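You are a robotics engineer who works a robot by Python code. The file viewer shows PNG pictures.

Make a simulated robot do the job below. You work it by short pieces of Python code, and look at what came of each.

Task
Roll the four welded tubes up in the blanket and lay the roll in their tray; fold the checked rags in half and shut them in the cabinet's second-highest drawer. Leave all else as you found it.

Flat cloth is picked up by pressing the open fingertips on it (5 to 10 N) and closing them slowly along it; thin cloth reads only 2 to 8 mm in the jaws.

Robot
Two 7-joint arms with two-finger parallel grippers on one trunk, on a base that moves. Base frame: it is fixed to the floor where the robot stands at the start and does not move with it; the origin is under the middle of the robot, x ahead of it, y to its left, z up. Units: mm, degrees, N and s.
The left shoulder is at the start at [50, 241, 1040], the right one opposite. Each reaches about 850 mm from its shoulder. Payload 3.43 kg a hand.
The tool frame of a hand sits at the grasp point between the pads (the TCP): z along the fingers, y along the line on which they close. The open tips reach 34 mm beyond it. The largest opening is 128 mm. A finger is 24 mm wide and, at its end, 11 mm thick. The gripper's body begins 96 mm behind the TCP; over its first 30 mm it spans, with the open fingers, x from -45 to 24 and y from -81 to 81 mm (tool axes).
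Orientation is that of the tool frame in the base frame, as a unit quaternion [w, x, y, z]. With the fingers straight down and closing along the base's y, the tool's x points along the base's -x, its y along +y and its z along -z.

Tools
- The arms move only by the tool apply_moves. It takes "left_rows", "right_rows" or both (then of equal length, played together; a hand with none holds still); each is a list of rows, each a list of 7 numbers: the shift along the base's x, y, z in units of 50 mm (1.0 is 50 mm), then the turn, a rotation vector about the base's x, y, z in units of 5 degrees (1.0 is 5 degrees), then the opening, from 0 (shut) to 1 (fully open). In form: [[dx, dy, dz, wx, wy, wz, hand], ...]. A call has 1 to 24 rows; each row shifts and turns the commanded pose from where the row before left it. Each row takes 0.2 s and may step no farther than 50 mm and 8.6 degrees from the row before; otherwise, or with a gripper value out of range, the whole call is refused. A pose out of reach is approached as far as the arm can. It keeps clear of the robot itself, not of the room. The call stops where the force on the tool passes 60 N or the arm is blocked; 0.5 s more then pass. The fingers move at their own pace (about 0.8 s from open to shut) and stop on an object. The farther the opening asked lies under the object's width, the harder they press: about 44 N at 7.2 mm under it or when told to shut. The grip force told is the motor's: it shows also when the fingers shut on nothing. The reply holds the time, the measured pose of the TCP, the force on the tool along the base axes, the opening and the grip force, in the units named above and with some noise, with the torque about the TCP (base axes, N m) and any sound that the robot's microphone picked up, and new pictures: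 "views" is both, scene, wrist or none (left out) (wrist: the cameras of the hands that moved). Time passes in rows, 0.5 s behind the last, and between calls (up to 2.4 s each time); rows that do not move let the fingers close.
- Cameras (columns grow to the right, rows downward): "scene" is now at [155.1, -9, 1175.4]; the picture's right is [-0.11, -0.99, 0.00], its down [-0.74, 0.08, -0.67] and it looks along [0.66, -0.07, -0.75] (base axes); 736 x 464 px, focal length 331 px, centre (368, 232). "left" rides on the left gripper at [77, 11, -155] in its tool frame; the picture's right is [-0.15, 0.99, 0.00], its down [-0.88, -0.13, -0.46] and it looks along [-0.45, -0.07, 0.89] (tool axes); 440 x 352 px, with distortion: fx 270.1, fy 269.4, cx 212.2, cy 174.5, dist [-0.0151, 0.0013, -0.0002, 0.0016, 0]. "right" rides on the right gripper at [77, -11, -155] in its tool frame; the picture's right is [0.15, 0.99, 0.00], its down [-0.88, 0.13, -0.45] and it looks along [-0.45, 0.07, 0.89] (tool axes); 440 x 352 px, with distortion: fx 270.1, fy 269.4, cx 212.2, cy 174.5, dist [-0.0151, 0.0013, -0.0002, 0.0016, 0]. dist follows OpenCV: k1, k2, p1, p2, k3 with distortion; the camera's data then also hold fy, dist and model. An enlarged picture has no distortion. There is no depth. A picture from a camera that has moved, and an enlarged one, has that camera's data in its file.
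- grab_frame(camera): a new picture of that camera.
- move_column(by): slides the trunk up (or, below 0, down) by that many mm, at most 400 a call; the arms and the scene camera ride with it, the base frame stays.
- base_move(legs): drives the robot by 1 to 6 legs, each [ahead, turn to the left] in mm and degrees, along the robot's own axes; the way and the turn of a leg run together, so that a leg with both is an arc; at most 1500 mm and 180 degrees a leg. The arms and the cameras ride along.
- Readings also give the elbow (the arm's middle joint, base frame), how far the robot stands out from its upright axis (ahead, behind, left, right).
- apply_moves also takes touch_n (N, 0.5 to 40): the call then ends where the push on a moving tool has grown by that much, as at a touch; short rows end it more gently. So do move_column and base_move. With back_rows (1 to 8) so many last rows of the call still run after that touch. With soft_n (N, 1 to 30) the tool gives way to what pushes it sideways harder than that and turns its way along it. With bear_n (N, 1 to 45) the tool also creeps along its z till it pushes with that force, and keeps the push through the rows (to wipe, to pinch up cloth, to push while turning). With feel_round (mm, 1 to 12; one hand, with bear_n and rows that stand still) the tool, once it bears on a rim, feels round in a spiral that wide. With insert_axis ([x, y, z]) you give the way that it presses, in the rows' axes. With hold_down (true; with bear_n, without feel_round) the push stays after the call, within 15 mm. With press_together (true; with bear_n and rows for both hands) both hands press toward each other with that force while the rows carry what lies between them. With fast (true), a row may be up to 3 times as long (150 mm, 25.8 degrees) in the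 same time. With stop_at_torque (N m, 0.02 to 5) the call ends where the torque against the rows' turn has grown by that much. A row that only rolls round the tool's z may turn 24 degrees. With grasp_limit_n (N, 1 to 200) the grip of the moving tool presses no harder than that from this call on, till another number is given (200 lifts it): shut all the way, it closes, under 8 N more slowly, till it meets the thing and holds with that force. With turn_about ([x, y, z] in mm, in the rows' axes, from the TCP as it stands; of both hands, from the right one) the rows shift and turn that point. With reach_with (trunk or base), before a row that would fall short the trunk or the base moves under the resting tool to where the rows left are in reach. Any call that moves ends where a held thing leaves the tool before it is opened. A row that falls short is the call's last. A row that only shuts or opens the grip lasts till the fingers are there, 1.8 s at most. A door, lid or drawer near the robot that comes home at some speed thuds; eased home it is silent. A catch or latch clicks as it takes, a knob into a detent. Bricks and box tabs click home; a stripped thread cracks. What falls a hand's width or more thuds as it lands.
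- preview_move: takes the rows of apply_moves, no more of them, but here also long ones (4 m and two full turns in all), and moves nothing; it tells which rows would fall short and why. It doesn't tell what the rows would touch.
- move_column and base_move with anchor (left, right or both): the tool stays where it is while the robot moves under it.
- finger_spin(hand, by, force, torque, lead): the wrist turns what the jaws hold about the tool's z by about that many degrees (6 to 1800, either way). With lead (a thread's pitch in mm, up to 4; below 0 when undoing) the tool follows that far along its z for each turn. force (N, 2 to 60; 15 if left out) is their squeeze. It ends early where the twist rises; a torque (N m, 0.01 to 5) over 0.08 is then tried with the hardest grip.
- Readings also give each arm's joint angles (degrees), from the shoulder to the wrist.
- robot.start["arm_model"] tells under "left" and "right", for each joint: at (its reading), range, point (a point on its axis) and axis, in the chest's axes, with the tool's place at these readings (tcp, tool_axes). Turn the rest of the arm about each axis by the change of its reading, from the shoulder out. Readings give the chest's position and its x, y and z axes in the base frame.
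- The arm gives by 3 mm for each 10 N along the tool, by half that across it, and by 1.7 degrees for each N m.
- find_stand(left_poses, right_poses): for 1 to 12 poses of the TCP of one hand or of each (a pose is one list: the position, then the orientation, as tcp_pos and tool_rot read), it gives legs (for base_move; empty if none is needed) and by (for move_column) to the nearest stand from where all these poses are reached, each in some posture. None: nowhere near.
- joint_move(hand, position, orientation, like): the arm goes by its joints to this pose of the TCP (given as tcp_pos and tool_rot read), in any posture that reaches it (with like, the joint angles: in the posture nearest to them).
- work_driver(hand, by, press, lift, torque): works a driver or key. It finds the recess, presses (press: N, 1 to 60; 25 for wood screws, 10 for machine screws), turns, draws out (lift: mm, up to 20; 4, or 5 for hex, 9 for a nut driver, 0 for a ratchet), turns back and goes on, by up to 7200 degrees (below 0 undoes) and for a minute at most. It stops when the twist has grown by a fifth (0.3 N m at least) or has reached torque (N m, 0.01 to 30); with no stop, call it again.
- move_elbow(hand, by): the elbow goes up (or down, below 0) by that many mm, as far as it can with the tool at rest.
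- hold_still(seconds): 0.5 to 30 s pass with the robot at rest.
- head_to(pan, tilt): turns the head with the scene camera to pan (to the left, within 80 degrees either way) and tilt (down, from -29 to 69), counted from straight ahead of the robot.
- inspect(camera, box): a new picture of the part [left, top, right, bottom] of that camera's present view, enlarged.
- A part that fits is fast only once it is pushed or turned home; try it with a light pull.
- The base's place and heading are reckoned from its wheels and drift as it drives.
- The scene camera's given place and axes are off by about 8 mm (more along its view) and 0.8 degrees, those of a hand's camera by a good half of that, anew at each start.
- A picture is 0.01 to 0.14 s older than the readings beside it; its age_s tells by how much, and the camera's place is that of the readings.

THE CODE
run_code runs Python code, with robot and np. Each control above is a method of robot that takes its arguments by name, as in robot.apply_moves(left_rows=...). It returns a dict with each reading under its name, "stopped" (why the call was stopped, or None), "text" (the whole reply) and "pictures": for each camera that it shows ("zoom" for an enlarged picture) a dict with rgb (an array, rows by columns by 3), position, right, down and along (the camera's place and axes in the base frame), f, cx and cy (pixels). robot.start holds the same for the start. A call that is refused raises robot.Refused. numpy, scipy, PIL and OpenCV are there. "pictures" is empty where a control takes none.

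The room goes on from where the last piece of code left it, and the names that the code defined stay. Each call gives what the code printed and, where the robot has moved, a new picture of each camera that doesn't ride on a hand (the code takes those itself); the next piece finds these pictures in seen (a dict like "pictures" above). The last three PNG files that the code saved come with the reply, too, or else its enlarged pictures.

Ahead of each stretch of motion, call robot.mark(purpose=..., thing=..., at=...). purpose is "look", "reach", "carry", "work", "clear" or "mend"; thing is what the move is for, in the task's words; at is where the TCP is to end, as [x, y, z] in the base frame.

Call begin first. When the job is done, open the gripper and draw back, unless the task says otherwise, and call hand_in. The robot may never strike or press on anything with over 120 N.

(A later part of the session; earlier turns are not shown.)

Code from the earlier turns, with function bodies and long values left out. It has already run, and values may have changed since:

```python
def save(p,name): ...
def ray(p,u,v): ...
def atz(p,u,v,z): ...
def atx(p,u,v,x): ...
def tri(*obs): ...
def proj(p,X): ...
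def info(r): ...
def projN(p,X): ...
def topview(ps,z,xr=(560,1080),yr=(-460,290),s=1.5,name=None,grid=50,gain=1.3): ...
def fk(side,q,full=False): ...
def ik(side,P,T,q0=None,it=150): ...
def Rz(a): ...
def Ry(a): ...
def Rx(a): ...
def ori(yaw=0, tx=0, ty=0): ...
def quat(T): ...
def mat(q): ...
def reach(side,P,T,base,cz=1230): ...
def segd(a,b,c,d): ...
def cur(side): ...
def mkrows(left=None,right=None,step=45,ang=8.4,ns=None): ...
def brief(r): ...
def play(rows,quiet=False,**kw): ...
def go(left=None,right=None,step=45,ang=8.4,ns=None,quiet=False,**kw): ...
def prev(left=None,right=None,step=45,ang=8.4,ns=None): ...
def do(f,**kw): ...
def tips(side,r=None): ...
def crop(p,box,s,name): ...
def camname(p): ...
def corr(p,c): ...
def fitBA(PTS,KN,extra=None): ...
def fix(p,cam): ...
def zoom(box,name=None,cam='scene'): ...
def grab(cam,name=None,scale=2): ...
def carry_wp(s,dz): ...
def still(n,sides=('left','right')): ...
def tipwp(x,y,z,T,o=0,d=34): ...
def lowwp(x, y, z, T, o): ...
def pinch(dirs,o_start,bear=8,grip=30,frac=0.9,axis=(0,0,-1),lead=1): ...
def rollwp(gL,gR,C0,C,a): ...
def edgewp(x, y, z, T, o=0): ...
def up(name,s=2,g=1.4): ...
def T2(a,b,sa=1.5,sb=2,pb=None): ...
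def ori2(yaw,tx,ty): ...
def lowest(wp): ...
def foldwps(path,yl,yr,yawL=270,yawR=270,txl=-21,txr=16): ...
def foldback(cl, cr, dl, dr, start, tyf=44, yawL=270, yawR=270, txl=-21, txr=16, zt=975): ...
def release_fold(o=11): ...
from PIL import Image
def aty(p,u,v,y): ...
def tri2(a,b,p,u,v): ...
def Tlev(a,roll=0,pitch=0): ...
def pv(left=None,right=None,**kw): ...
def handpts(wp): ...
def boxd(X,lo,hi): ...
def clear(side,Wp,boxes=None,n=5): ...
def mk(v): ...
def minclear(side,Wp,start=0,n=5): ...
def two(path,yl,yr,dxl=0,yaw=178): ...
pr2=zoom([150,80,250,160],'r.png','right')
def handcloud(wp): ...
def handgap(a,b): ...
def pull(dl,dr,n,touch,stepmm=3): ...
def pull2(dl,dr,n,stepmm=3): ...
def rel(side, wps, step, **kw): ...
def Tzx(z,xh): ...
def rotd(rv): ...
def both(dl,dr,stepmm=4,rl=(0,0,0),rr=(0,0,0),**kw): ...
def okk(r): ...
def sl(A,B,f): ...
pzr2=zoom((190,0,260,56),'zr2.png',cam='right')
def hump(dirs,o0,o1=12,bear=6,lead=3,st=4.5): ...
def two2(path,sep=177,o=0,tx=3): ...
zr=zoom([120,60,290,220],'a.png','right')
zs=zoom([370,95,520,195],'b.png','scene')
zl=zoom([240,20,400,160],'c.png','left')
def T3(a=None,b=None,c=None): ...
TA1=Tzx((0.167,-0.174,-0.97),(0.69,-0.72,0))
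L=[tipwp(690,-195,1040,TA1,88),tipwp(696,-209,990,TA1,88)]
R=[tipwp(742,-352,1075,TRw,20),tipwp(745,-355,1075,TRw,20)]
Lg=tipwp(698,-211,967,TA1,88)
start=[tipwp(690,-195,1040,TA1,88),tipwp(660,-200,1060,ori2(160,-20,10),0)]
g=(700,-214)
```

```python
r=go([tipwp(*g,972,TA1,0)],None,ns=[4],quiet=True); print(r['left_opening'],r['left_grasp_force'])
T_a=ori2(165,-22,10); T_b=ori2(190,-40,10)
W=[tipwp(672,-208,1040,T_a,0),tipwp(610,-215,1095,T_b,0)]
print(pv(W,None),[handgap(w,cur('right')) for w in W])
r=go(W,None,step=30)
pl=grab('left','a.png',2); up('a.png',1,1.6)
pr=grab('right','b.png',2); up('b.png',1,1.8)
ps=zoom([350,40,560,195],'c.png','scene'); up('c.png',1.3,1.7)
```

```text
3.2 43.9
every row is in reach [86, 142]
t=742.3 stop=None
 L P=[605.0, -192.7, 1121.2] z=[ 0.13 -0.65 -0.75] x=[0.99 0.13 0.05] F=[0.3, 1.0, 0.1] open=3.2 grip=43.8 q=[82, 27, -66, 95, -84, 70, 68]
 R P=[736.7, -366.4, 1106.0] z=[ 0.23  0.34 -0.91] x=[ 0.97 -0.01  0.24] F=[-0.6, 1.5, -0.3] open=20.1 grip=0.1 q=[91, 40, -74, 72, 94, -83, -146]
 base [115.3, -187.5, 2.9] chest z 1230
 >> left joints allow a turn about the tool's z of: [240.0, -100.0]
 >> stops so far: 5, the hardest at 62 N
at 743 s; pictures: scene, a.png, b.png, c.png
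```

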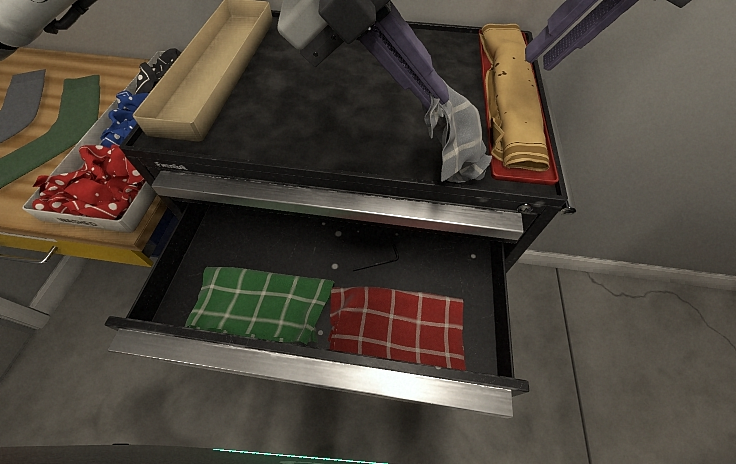

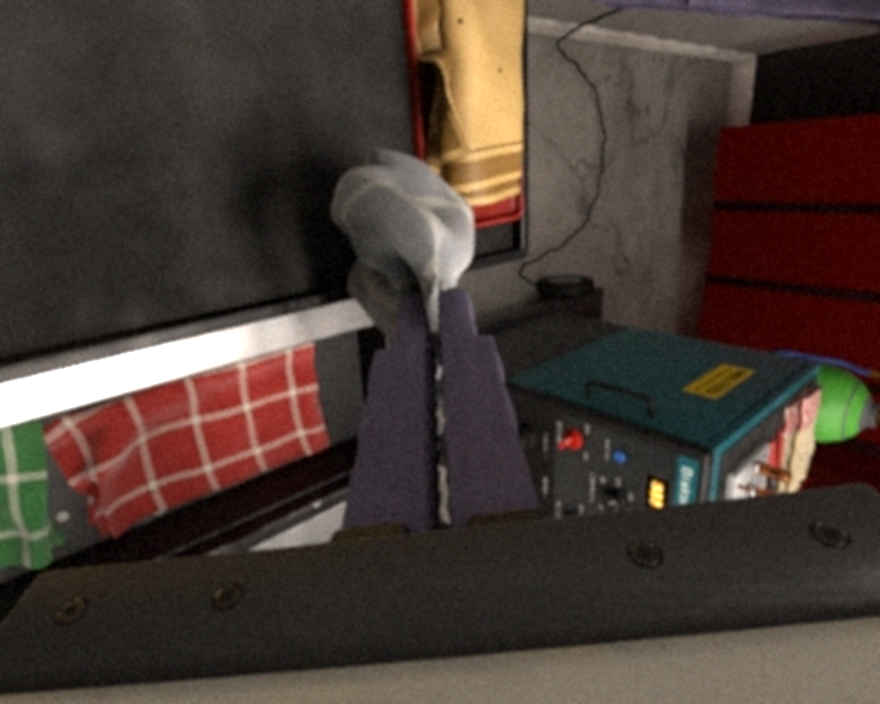

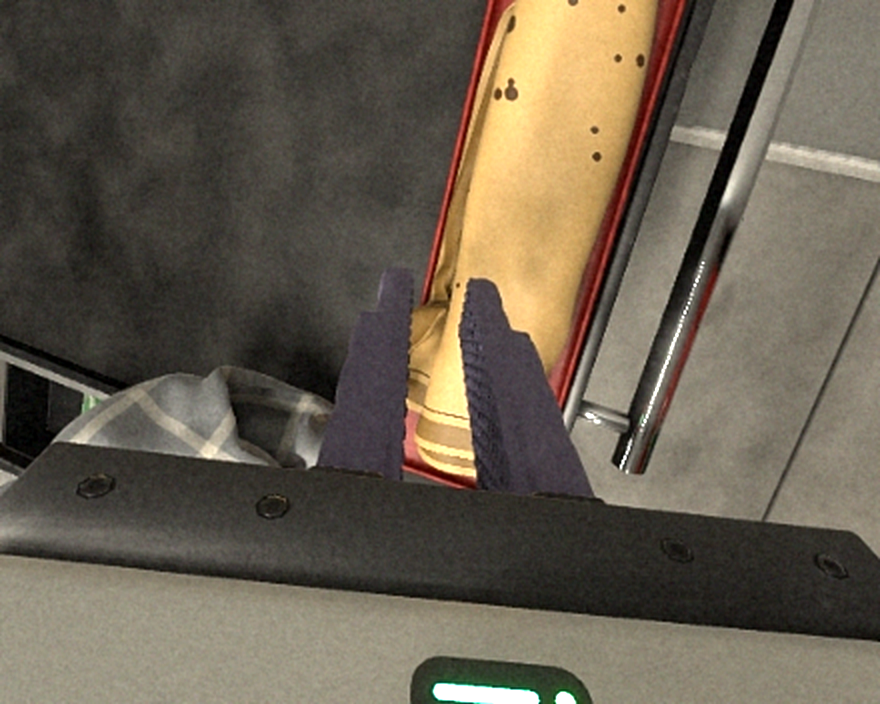

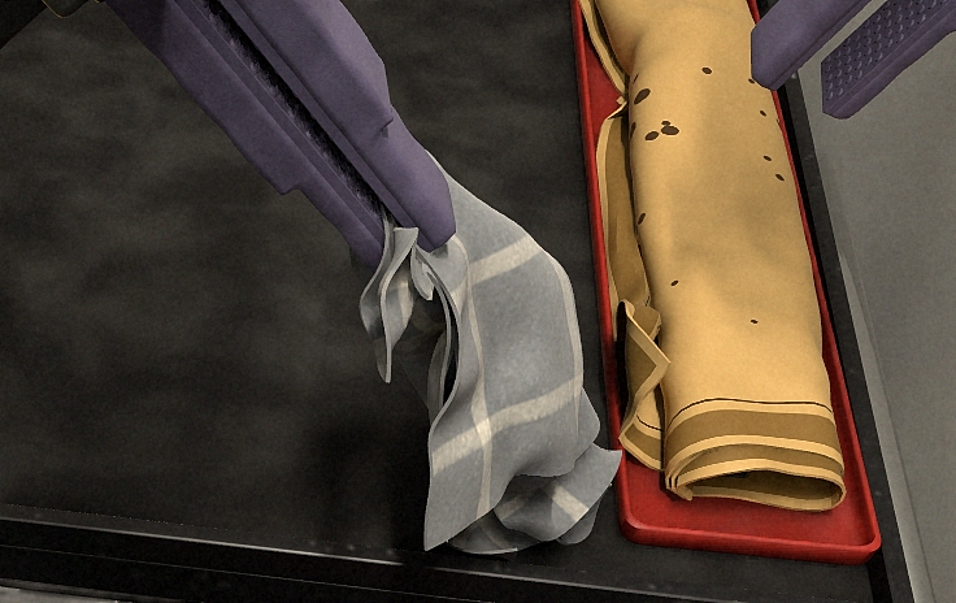

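```python
T_c=ori2(205,-45,10); TRp=ori2(180,8,6)
L=[tipwp(560,-235,1085,T_b,0),tipwp(515,-258,1052,T_c,0)]
R=[tipwp(730,-335,1062,ori2(180,16,10),10),tipwp(700,-283,1015,TRp,0)]
print(pv(L,R),[handgap(a,b) for a,b in zip(L,R)]); clear('right',R)
r=go(L,R,step=25)
pl=grab('left','a.png',2); up('a.png',1,1.6)
pr=grab('right','b.png',2); up('b.png',1,1.8)
ps=zoom([380,70,590,225],'c.png','scene'); up('c.png',1.3,1.7)
```

```text
every row is in reach [121, 84]
[ 730. -335. 1062.] {'tray': (36, 143)}
[ 700. -283. 1015.] {'cab': (43, 158), 'tray': (7, 107)}
t=744.7 stop=None
 L P=[510.5, -234.0, 1075.2] z=[ 0.12 -0.71 -0.7 ] x=[ 0.95  0.29 -0.13] F=[-0.6, 0.8, 1.6] open=3.2 grip=44.1 q=[73, 30, -70, 116, -97, 60, 100]
 R P=[696.8, -287.3, 1048.5] z=[ 0.1   0.15 -0.98] x=[0.99 0.   0.1 ] F=[-1.5, 1.4, 0.8] open=0.0 grip=33.6 q=[91, 27, -82, 74, 90, -88, -131]
 base [115.3, -187.5, 2.9] chest z 1230
 >> left joints allow a turn about the tool's z of: [270.0, -70.0]
 >> right joints allow a turn about the tool's z of: [300.0, -40.0]
 >> stops so far: 5, the hardest at 62 N
at 745 s; pictures: scene, a.png, b.png, c.png
```

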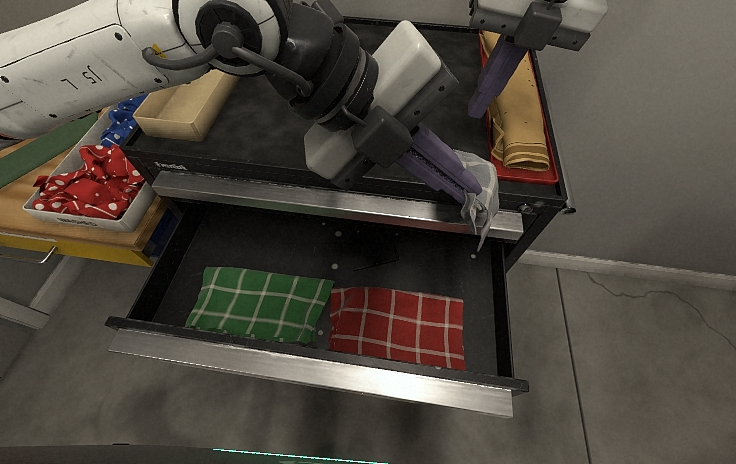

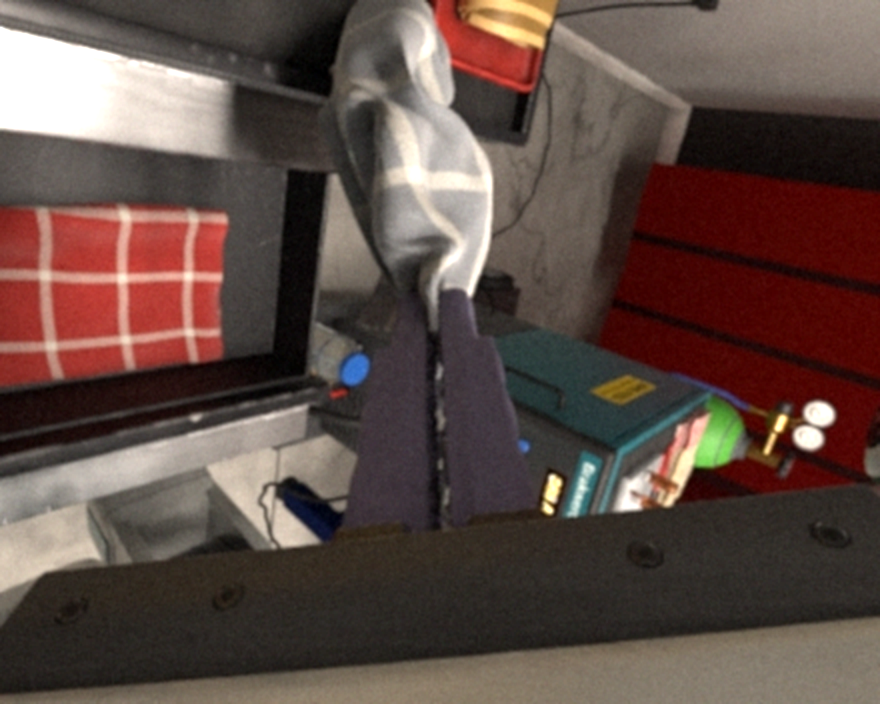

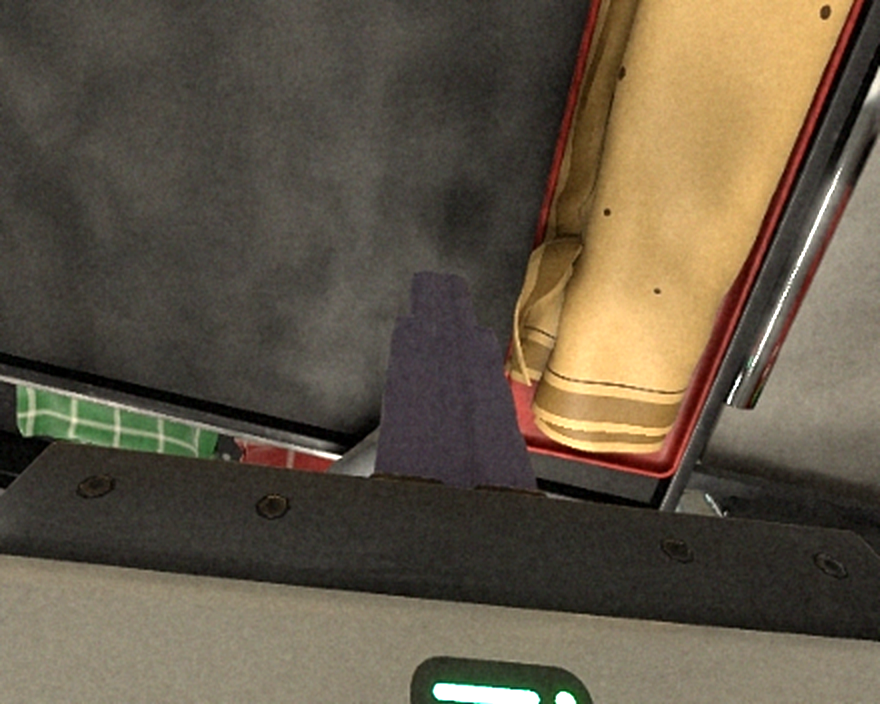

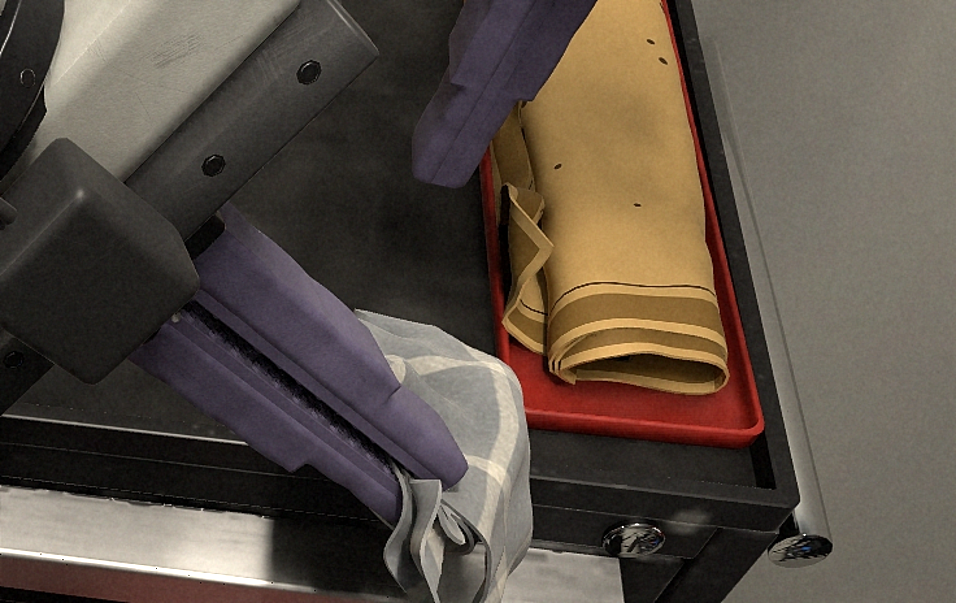

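```python
PR,TR,_=cur('right')
r=go([tipwp(480,-252,1078,T_c,0)],[(PR+[-4,5,0],TR,44)],step=8,touch_n=8)
pl=grab('left','a.png',2); up('a.png',1,1.6)
pr=zoom([150,120,290,232],'b.png','right'); up('b.png',2,1.8)
ps=zoom([400,90,570,225],'c.png','scene'); up('c.png',1.3,1.7)
```

```text
t=746.9 stop=None
 L P=[476.7, -227.4, 1101.5] z=[ 0.13 -0.7  -0.7 ] x=[ 0.94  0.3  -0.13] F=[2.1, 0.7, -1.5] open=3.2 grip=43.7 q=[76, 32, -68, 123, -97, 62, 107]
 R P=[692.8, -283.2, 1048.9] z=[ 0.1   0.15 -0.98] x=[0.99 0.   0.1 ] F=[0.1, -1.5, -0.3] open=44.0 grip=0.1 q=[91, 27, -82, 75, 90, -88, -130]
 base [115.3, -187.5, 2.9] chest z 1230
 >> left joints allow a turn about the tool's z of: [280.0, -70.0]
 >> right joints allow a turn about the tool's z of: [300.0, -40.0]
 >> stops so far: 5, the hardest at 62 N
at 747 s; pictures: scene, a.png, b.png, c.png
```

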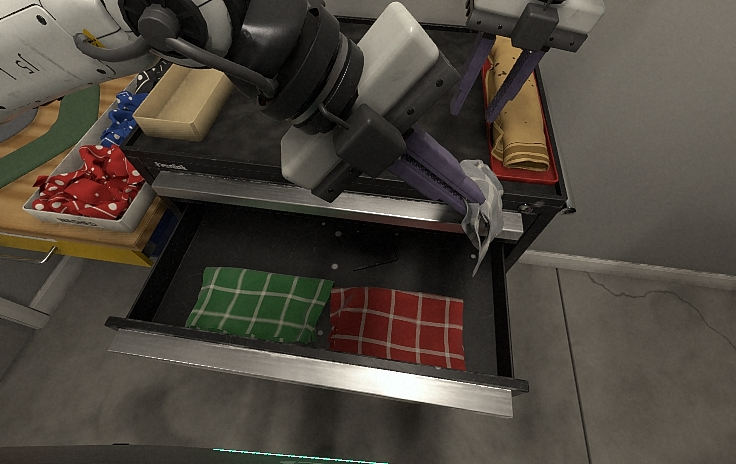

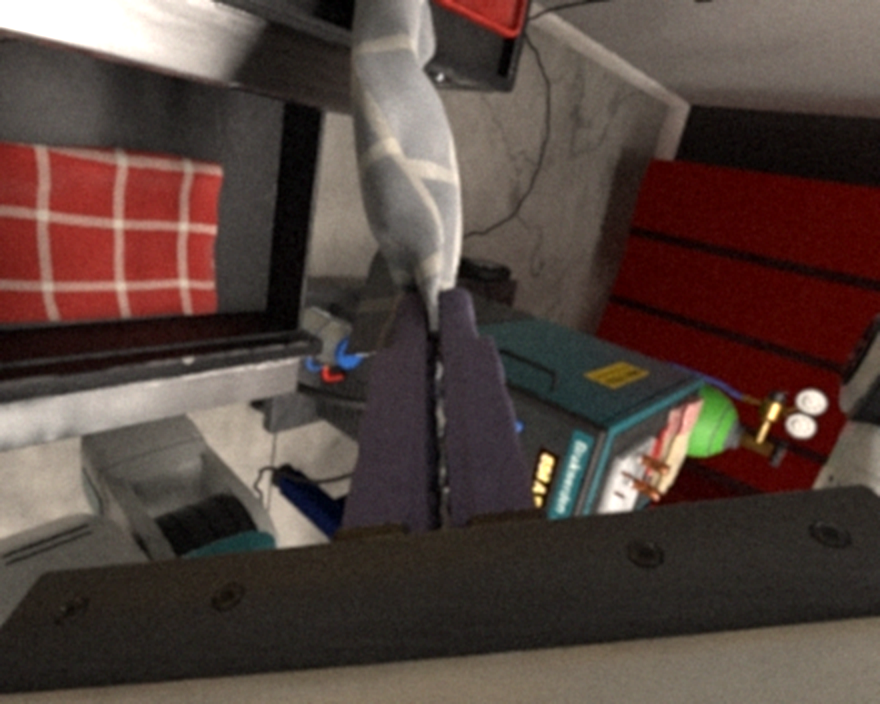

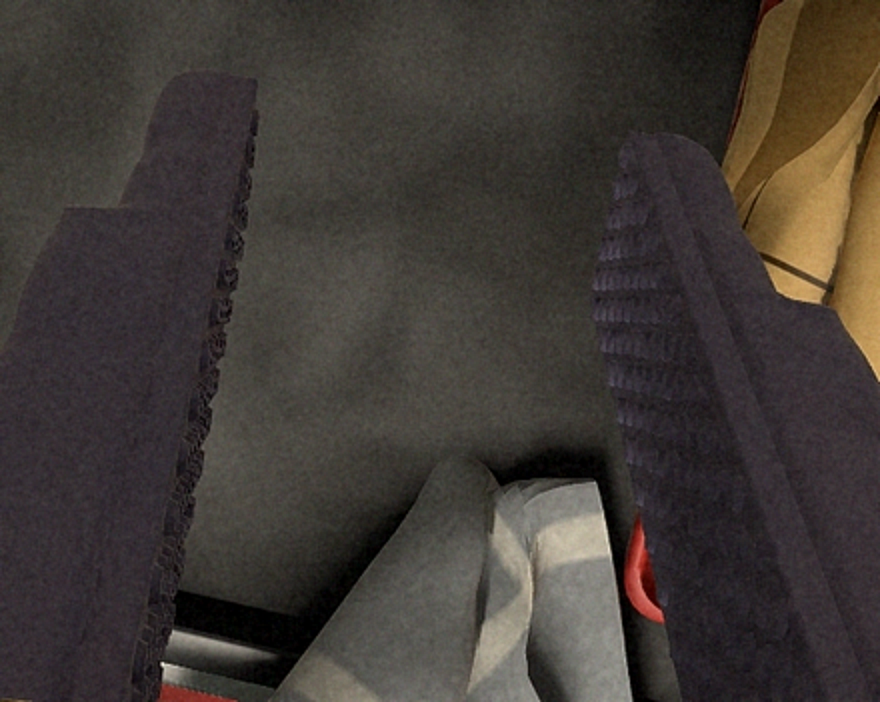

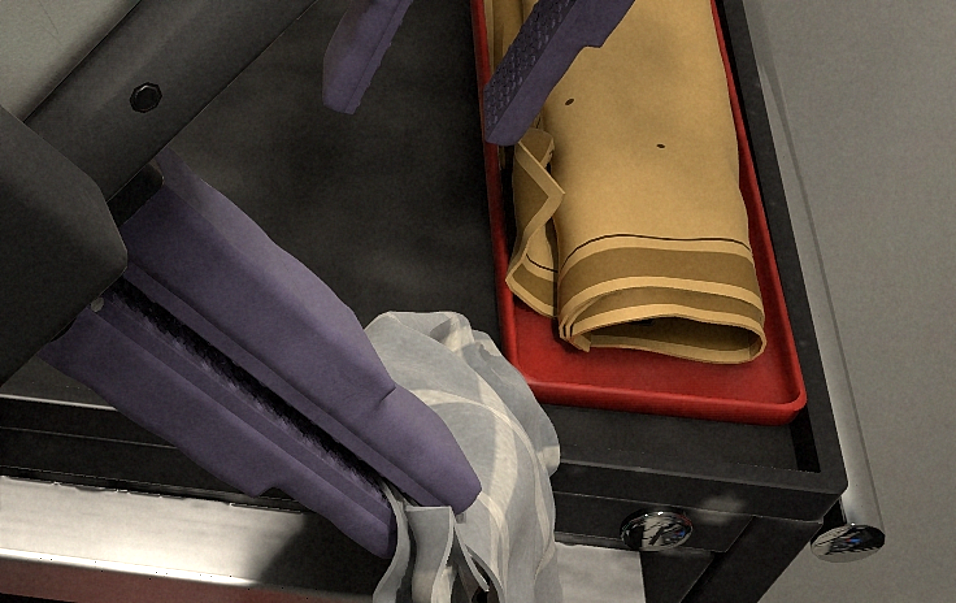

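```python
print(atz(pr,462/2,458/2,962),atz(pr,596/2,481/2,970))
W=[tipwp(462,-250,1108,T_c,0)]
print(pv(W,None))
r=go(W,None,step=8,touch_n=8)
pl=grab('left','a.png',2); up('a.png',1,1.6)
pr=zoom([170,160,270,240],'b.png','right'); up('b.png',2,1.8)
ps=zoom([400,90,570,225],'c.png','scene'); up('c.png',1.3,1.7)
```

```text
[ 637.055 -288.084  962.   ] [ 641.594 -309.857  970.   ]
every row is in reach
t=749.2 stop=stopped in row 5 (left hand): the force on the tool changed by as much as was asked; the commanded pose now lies on the row's line, as far along as the tool got
 L P=[468.8, -227.2, 1115.3] z=[ 0.13 -0.7  -0.7 ] x=[ 0.94  0.31 -0.13] F=[5.1, -2.0, -2.3] open=3.2 grip=44.3 q=[78, 31, -67, 125, -96, 64, 111]
 R P=[693.6, -283.3, 1048.4] z=[ 0.1   0.15 -0.98] x=[0.99 0.   0.1 ] F=[0.8, -1.0, -0.5] open=44.0 grip=0.0 q=[91, 27, -82, 75, 90, -88, -130]
 base [115.3, -187.5, 2.9] chest z 1230
 >> left joints allow a turn about the tool's z of: [280.0, -60.0]
 >> stops so far: 5, the hardest at 62 N
 >> stopped in row 5 (left hand): the force on the tool changed by as much as was asked; the commanded pose now lies on the row's line, as far along as the tool got
at 749 s; pictures: scene, a.png, b.png, c.png
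```

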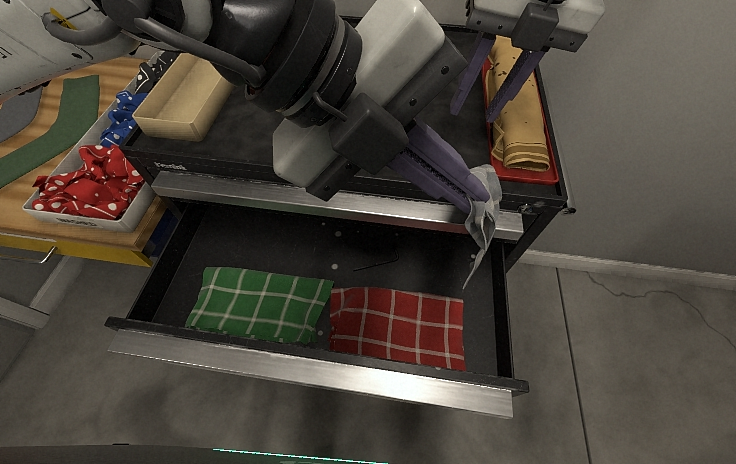

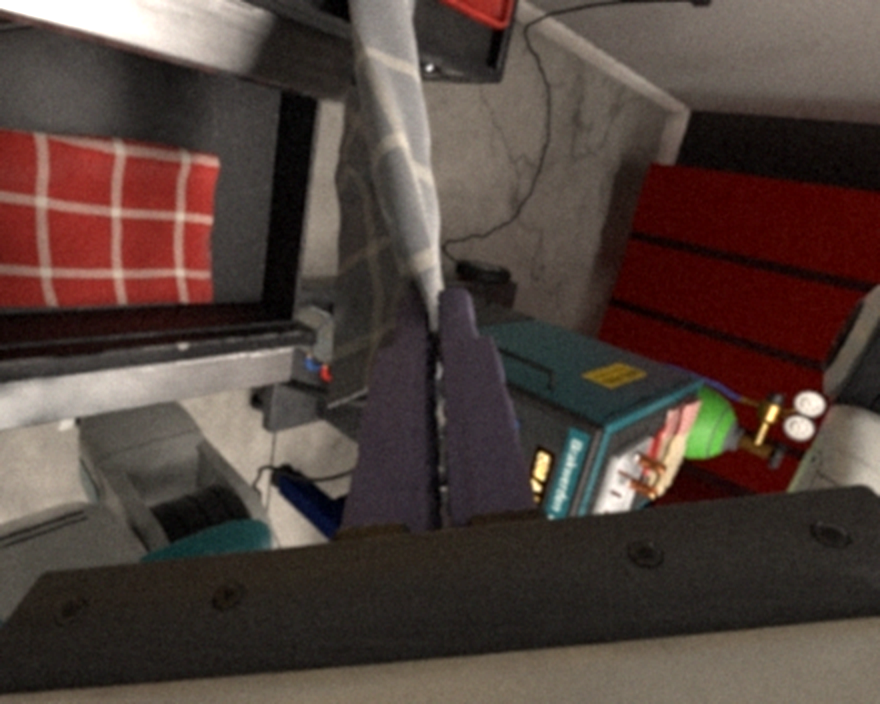

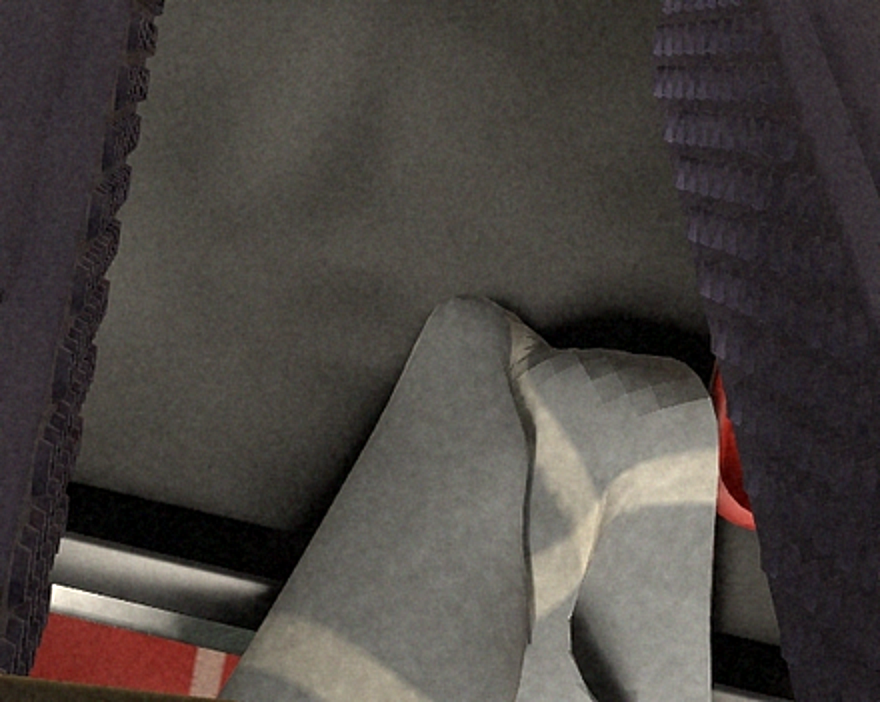

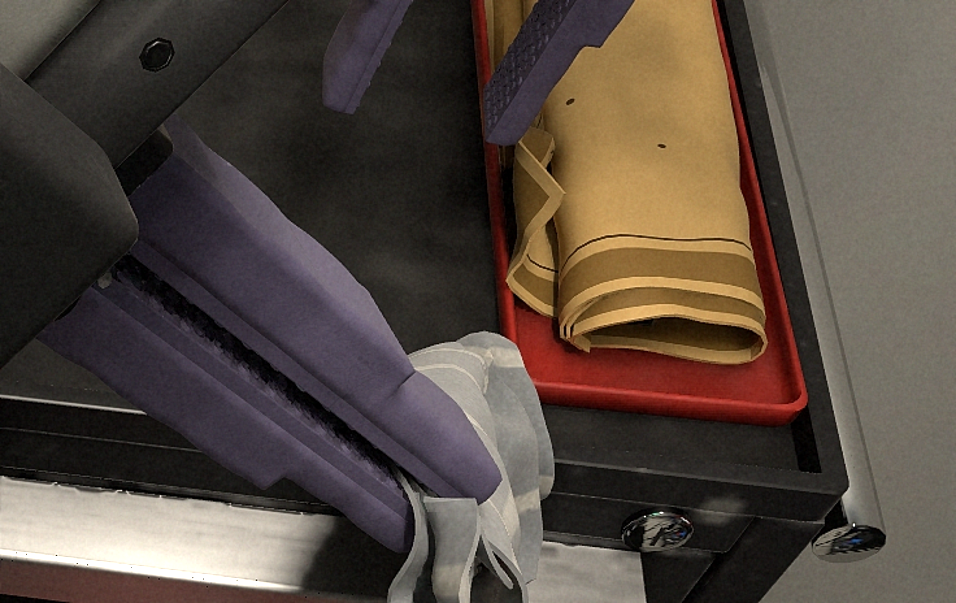

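```python
names=[k for k,v in globals().items() if isinstance(v,dict) and 'rgb' in v]
print(names)
from PIL import ImageDraw
sel=[n for n in ['pz','pzr','pzs','pzl','pzs2','pzr2','pr2','pl2','zn','zg','p2','p'] if n in names]
tiles=[]
for n in sel:
    v=globals()[n]; im=Image.fromarray(np.clip(np.asarray(v['rgb']).astype(float)*1.8,0,255).astype(np.uint8)); im=im.resize((560,int(560*im.height/im.width)))
    ImageDraw.Draw(im).text((5,5),n+' '+str(np.round(v['position'])),fill=(255,255,0)); tiles.append(im)
for j,nm in enumerate(('a.png','b.png')):
    M=Image.new('RGB',(1680,900))
    for i,t in enumerate(tiles[j*6:j*6+6]): M.paste(t,((i%3)*560,(i//3)*450))
    M.save(nm)
```

```text
['S0', 'z', 'SL', 'SR', 'S1', 'Z1', 'Z2', 'Z3', 'ZD', 'SD', 'ST', 'WL2', 'WR2', 'S2', 'ZB', 'ZFL', 'ZFR', 'S3', 'WL3', 'WR3', 'ZT', 'ZT2', 'WL4', 'WR4', 'S4', 'WL5', 'WR5', 'WL6', 'WR6', 'WL7', 'WR7', 'WL8', 'WR8', 'WL9', 'WR9', 'S5', 'D', 'E', 'S6', 'S7', 'S8', 'S9', 'pl', 'pr', 'p2', 'B2', 'B3', 'A2', 'B4', 'Z', 'Rz_', 'pr2', 'pl2', 'ps', 'pz', 'pzr', 'pzs', 'pzl', 'pzs2', 'pzr2', 'z1', 'z2', 'z3', 'zr', 'zs', 'zl']
at 749 s; pictures: a.png, b.png
```

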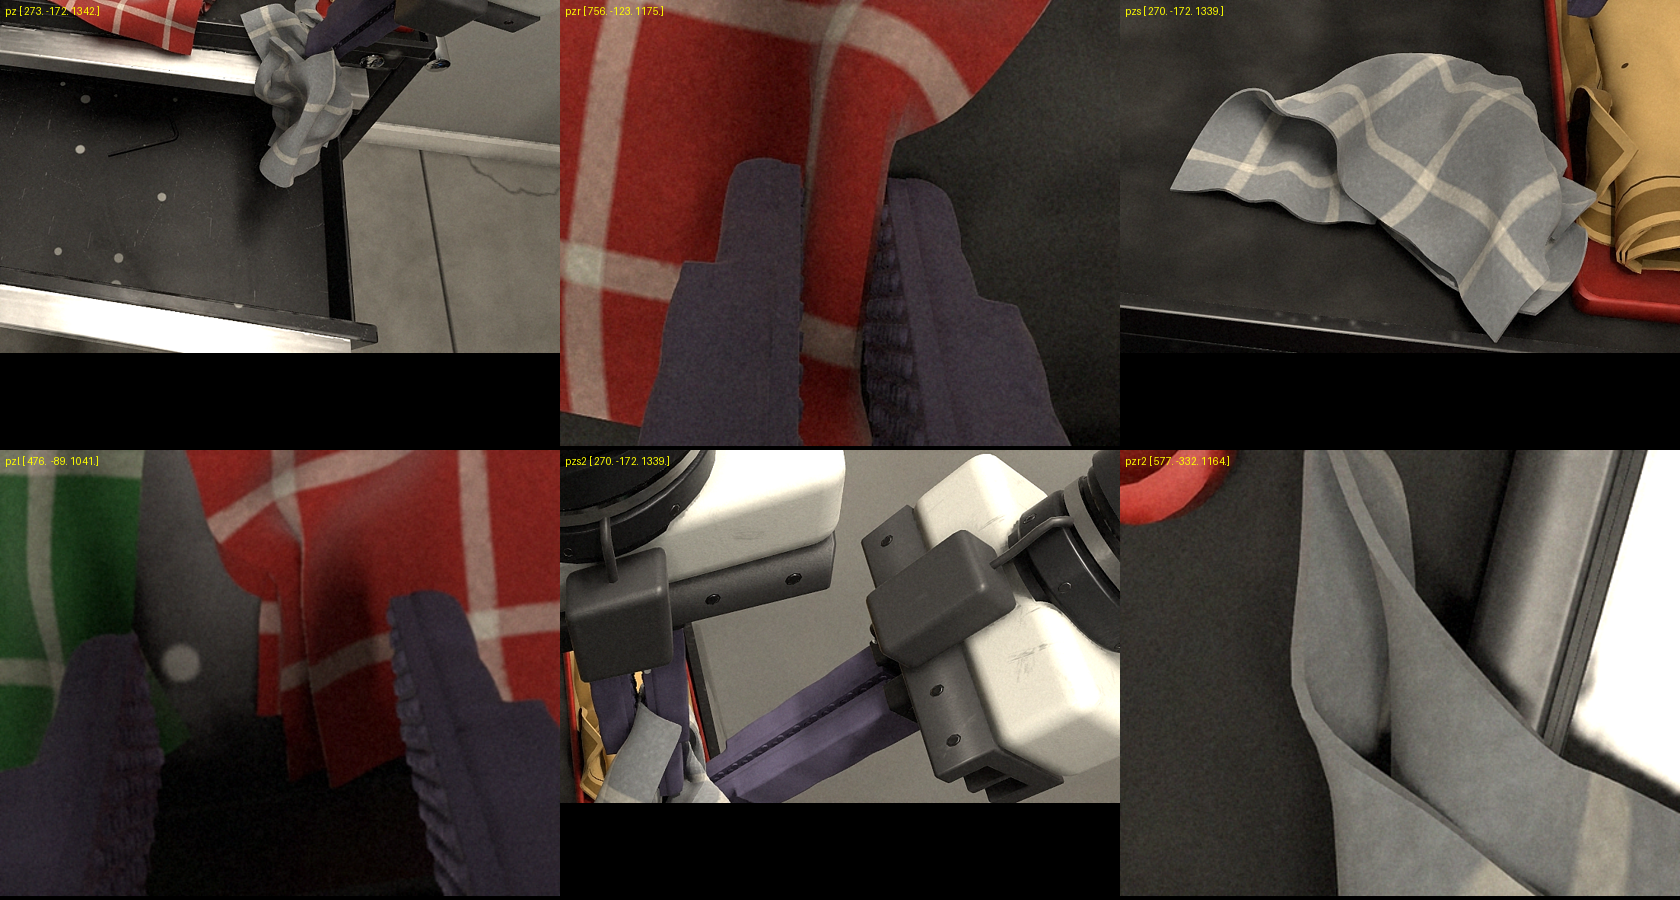

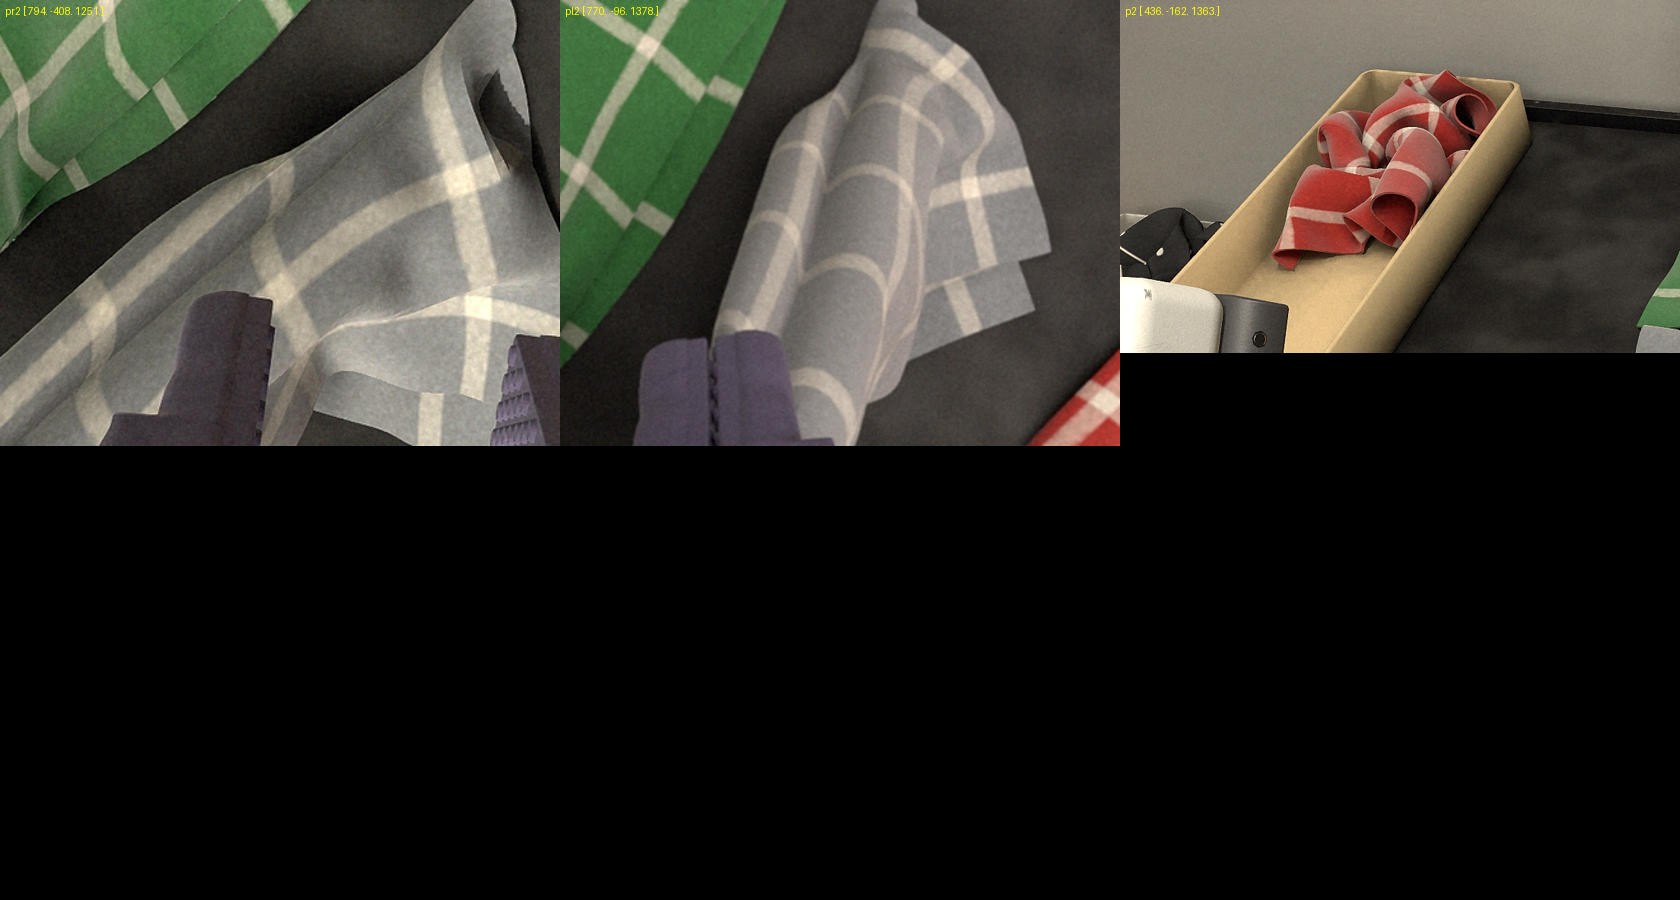

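```python
im=np.asarray(pzr2['rgb']).astype(float)
Image.fromarray(np.clip(im*2.4,0,255).astype(np.uint8)).resize((1320,1053),Image.BICUBIC).save('a.png')
s=440/560
for nm,(u,v),z in (('S',(1385-1120,715-450),959),('rim in',(1510-1120,455-450),969),('rim in2',(1470-1120,640-450),969),('rim out',(1610-1120,455-450),969)):
    print(nm,np.round(atz(pzr2,u*s,v*s,z),1))
im=np.asarray(pr2['rgb']).astype(float)
Image.fromarray(np.clip(im*2.0,0,255).astype(np.uint8)).resize((1320,1053),Image.BICUBIC).save('b.png')
```

```text
S [ 603.1 -307.   959. ]
rim in [ 596.7 -327.9  969. ]
rim in2 [ 596.4 -315.1  969. ]
rim out [ 589.2 -329.5  969. ]
at 749 s; pictures: a.png, b.png
```

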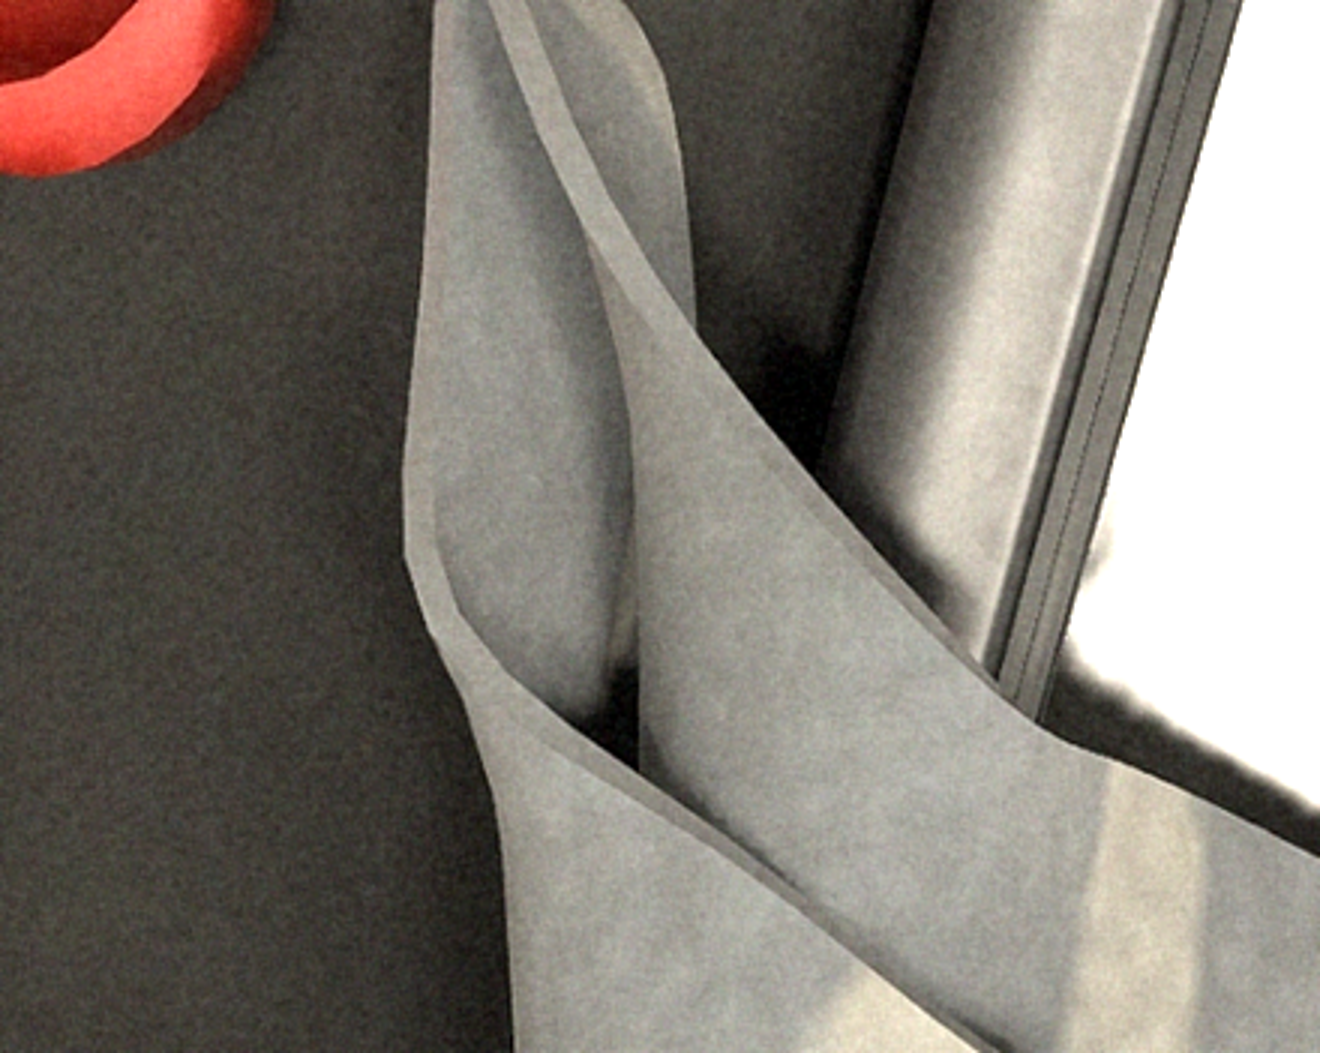

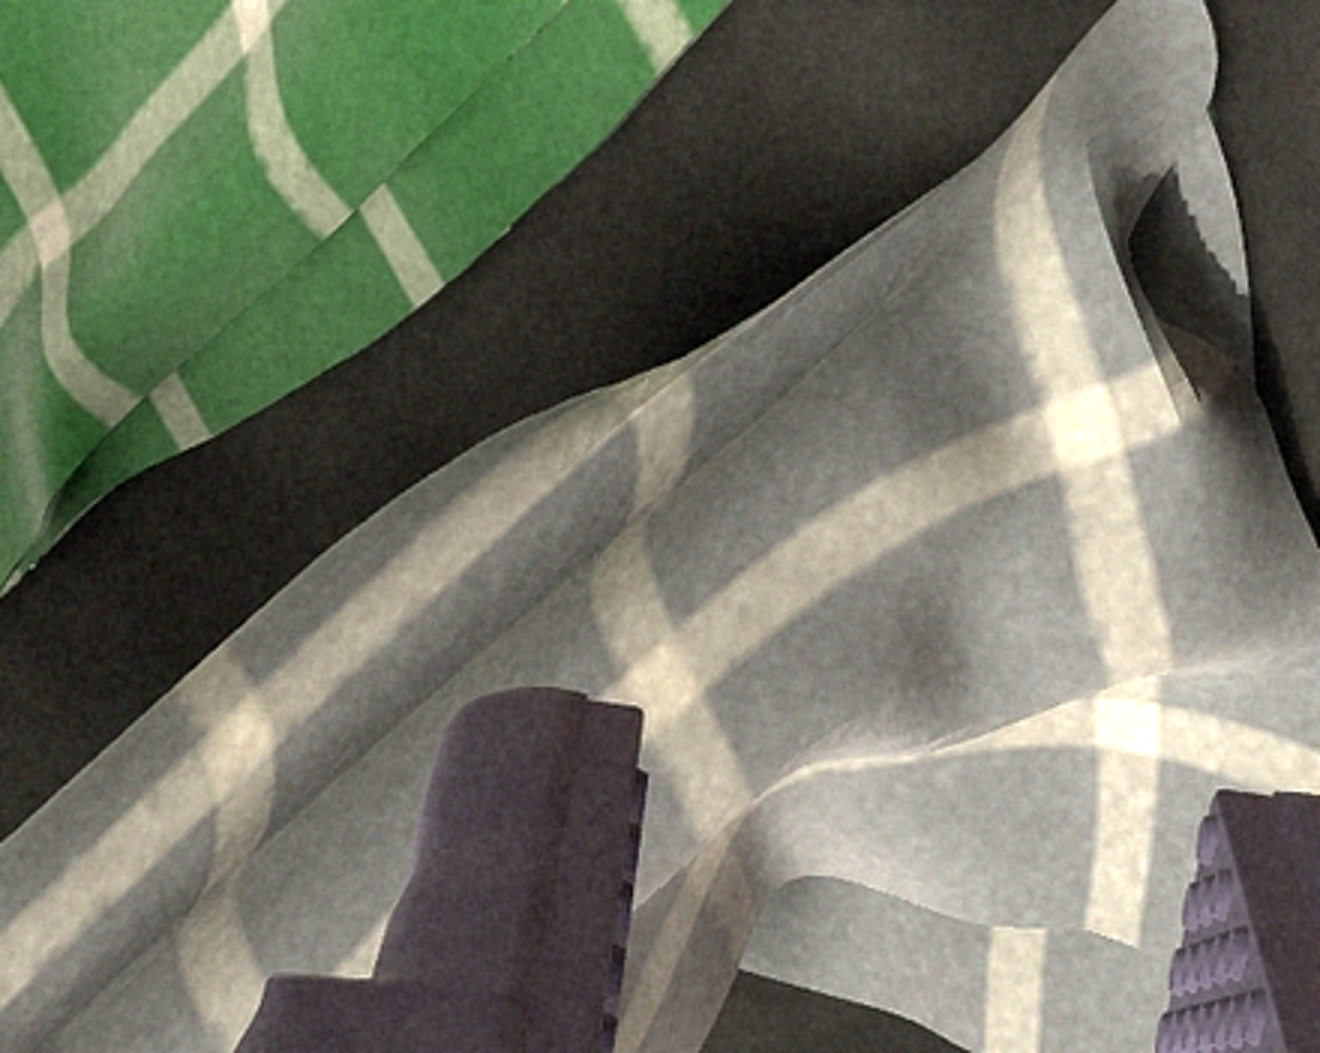

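```python
TLr=ori2(185,-36,2); TRk=ori2(180,2,-3)
L=[tipwp(548,-208,1106,sl(T_c,TLr,0.5),0),tipwp(622,-170,1122,TLr,0)]
R=[tipwp(694,-281,1010,sl(TRp,TRk,0.5),40),tipwp(690,-283,1002,TRk,36)]
print(pv(L,R),[handgap(a,b) for a,b in zip(L,R)]); clear('right',R)
L2=L+[tipwp(620,-160,1138,TLr,0)]*2; R2=R+[tipwp(668,-288,960,TRk,0),tipwp(605,-288,960,TRk,0)]
print(pv(L2,R2),[handgap(a,b) for a,b in zip(L2,R2)]); clear('right',R2)
print({s:[j['range'] for j in robot.start['arm_model'][s]['joints']] if 'joints' in robot.start['arm_model'][s] else robot.start['arm_model'][s] for s in ('right',)})
```

```text
every row is in reach [61, 26]
[ 694. -281. 1010.] {'cab': (38, 159), 'tray': (0, 108)}
[ 690. -283. 1002.] {'cab': (31, 159), 'tray': (0, 108)}
every row is in reach [61, 26, 37, 36]
[ 694. -281. 1010.] {'cab': (38, 159), 'tray': (0, 108)}
[ 690. -283. 1002.] {'cab': (31, 159), 'tray': (0, 108)}
[ 668. -288.  960.] {'cab': (0, 117), 'tray': (0, 66)}
[ 605. -288.  960.] {'cab': (0, 117), 'h1': (30, 159), 'tray': (4, 66)}
{'right': {'at': [123.27, 51.43, -109.23, 85.23, -70.49, 99.01, -148.19], 'range': [[-66.0, 170.0], [-23.0, 147.0], [-147.0, 147.0], [2.0, 144.0], [-164.0, 164.0], [-115.0, 115.0], [-172.0, 172.0]], 'point': [[50.0, -176.7, 0.0], [50.0, -241.1, 0.0], [98.5, -313.9, 31.8], [227.6, -471.7, 108.6], [317.1, -438.2, 130.3], [488.2, -331.8, 162.5], [488.2, -331.8, 107.5]], 'axis': [[0.0, -1.0, 0.0], [0.5485, 0.0, -0.8361], [0.5213, -0.7818, 0.342], [-0.3026, 0.2054, 0.9307], [0.8385, 0.5216, 0.1575], [-0.5282, 0.8491, -0.0003], [0.0009, 0.0002, -1.0]], 'slides': [False, False, False, False, False, False, False], 'tcp': [488.4, -331.8, -73.5], 'tool_axes': [[-1.0, -0.0013, -0.0009], [-0.0013, 1.0, 0.0002], [0.0009, 0.0002, -1.0]]}}
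at 749 s; pictures: scene
```

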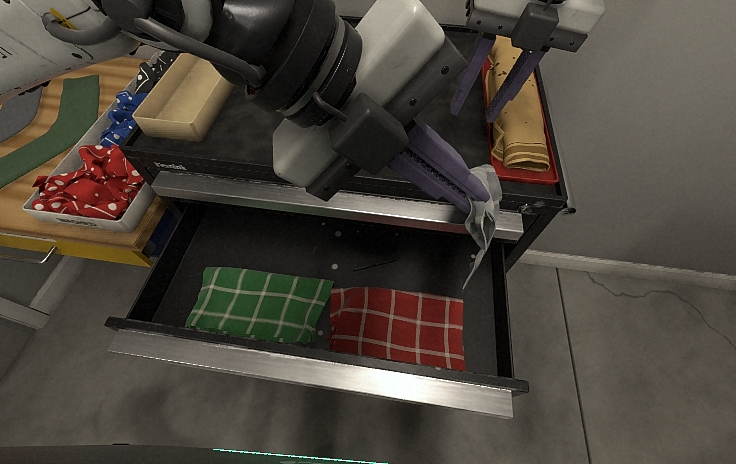

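```python
print('tray corner (right cam)',atz(pr,718/2,440/2,978),atz(pr,730/2,512/2,978))
# stored views from before
print('rim',tri((zr,812/2.2,420/2.2),(zs,925/1.6,395/1.6)))
for z in (972,978,984): print(z,np.round(atz(zr,808/2.2,425/2.2,z),1),np.round(atz(zr,897/2.2,0,z),1),np.round(atz(zs,935/1.6,590/1.6,z),1),np.round(atz(zs,876/1.6,0,z),1),np.round(atz(zl,712/2.2,0,z),1))
print('flap',tri((zr,862/2.2,240/2.2),(zs,945/1.6,172/1.6)),tri((zr,893/2.2,510/2.2),(zs,1062/1.6,298/1.6)))
```

```text
tray corner (right cam) [ 633.548 -318.827  978.   ] [ 624.952 -322.087  978.   ]
rim (array([ 678.427, -319.21 ,  965.991]), [0.2, 0.2])
972 [ 677.8 -317.7  972. ] [ 769.8 -315.9  972. ] [ 617.5 -314.8  972. ] [ 803.1 -314.3  972. ] [ 751.3 -311.9  972. ]
978 [ 678.6 -316.7  978. ] [ 768.7 -314.9  978. ] [ 611.8 -312.5  978. ] [ 794.4 -312.   978. ] [ 750.2 -306.   978. ]
984 [ 679.3 -315.6  984. ] [ 767.6 -313.9  984. ] [ 606.1 -310.2  984. ] [ 785.7 -309.7  984. ] [ 749.1 -300.1  984. ]
flap (array([ 719.87 , -317.643,  990.156]), [0.8, 0.8]) (array([ 667.602, -333.094, 1003.901]), [0.3, 0.3])
at 749 s; pictures: none, as the robot has not moved
```

```python
R=[tipwp(694,-279,1012,sl(TRp,TRk,0.5),40),tipwp(686,-280,1006,TRk,36)]
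r=go(L,R,step=25,quiet=True); print(r['stopped'],r['left_force'],r['right_force'])
u=np.array([-14,119,166.]);u/=np.linalg.norm(u)
r=rel('left',[(u*26,(0,0,0))],5,touch_n=12)
pl=grab('left','a.png',2); up('a.png',1,1.6)
pr=zoom([160,120,290,224],'b.png','right'); up('b.png',2,1.8)
ps=zoom([400,70,570,205],'c.png','scene'); up('c.png',1.3,1.7)
```

```text
None [-2.6, -0.9, -4.5] [-0.5, 2.1, -1.1]
None | left [ 616.8 -160.8 1138.6] F [0.3, -6.1, -13.9] 15.2 open 3.2 43.8
at 753 s; pictures: scene, a.png, b.png, c.png
```

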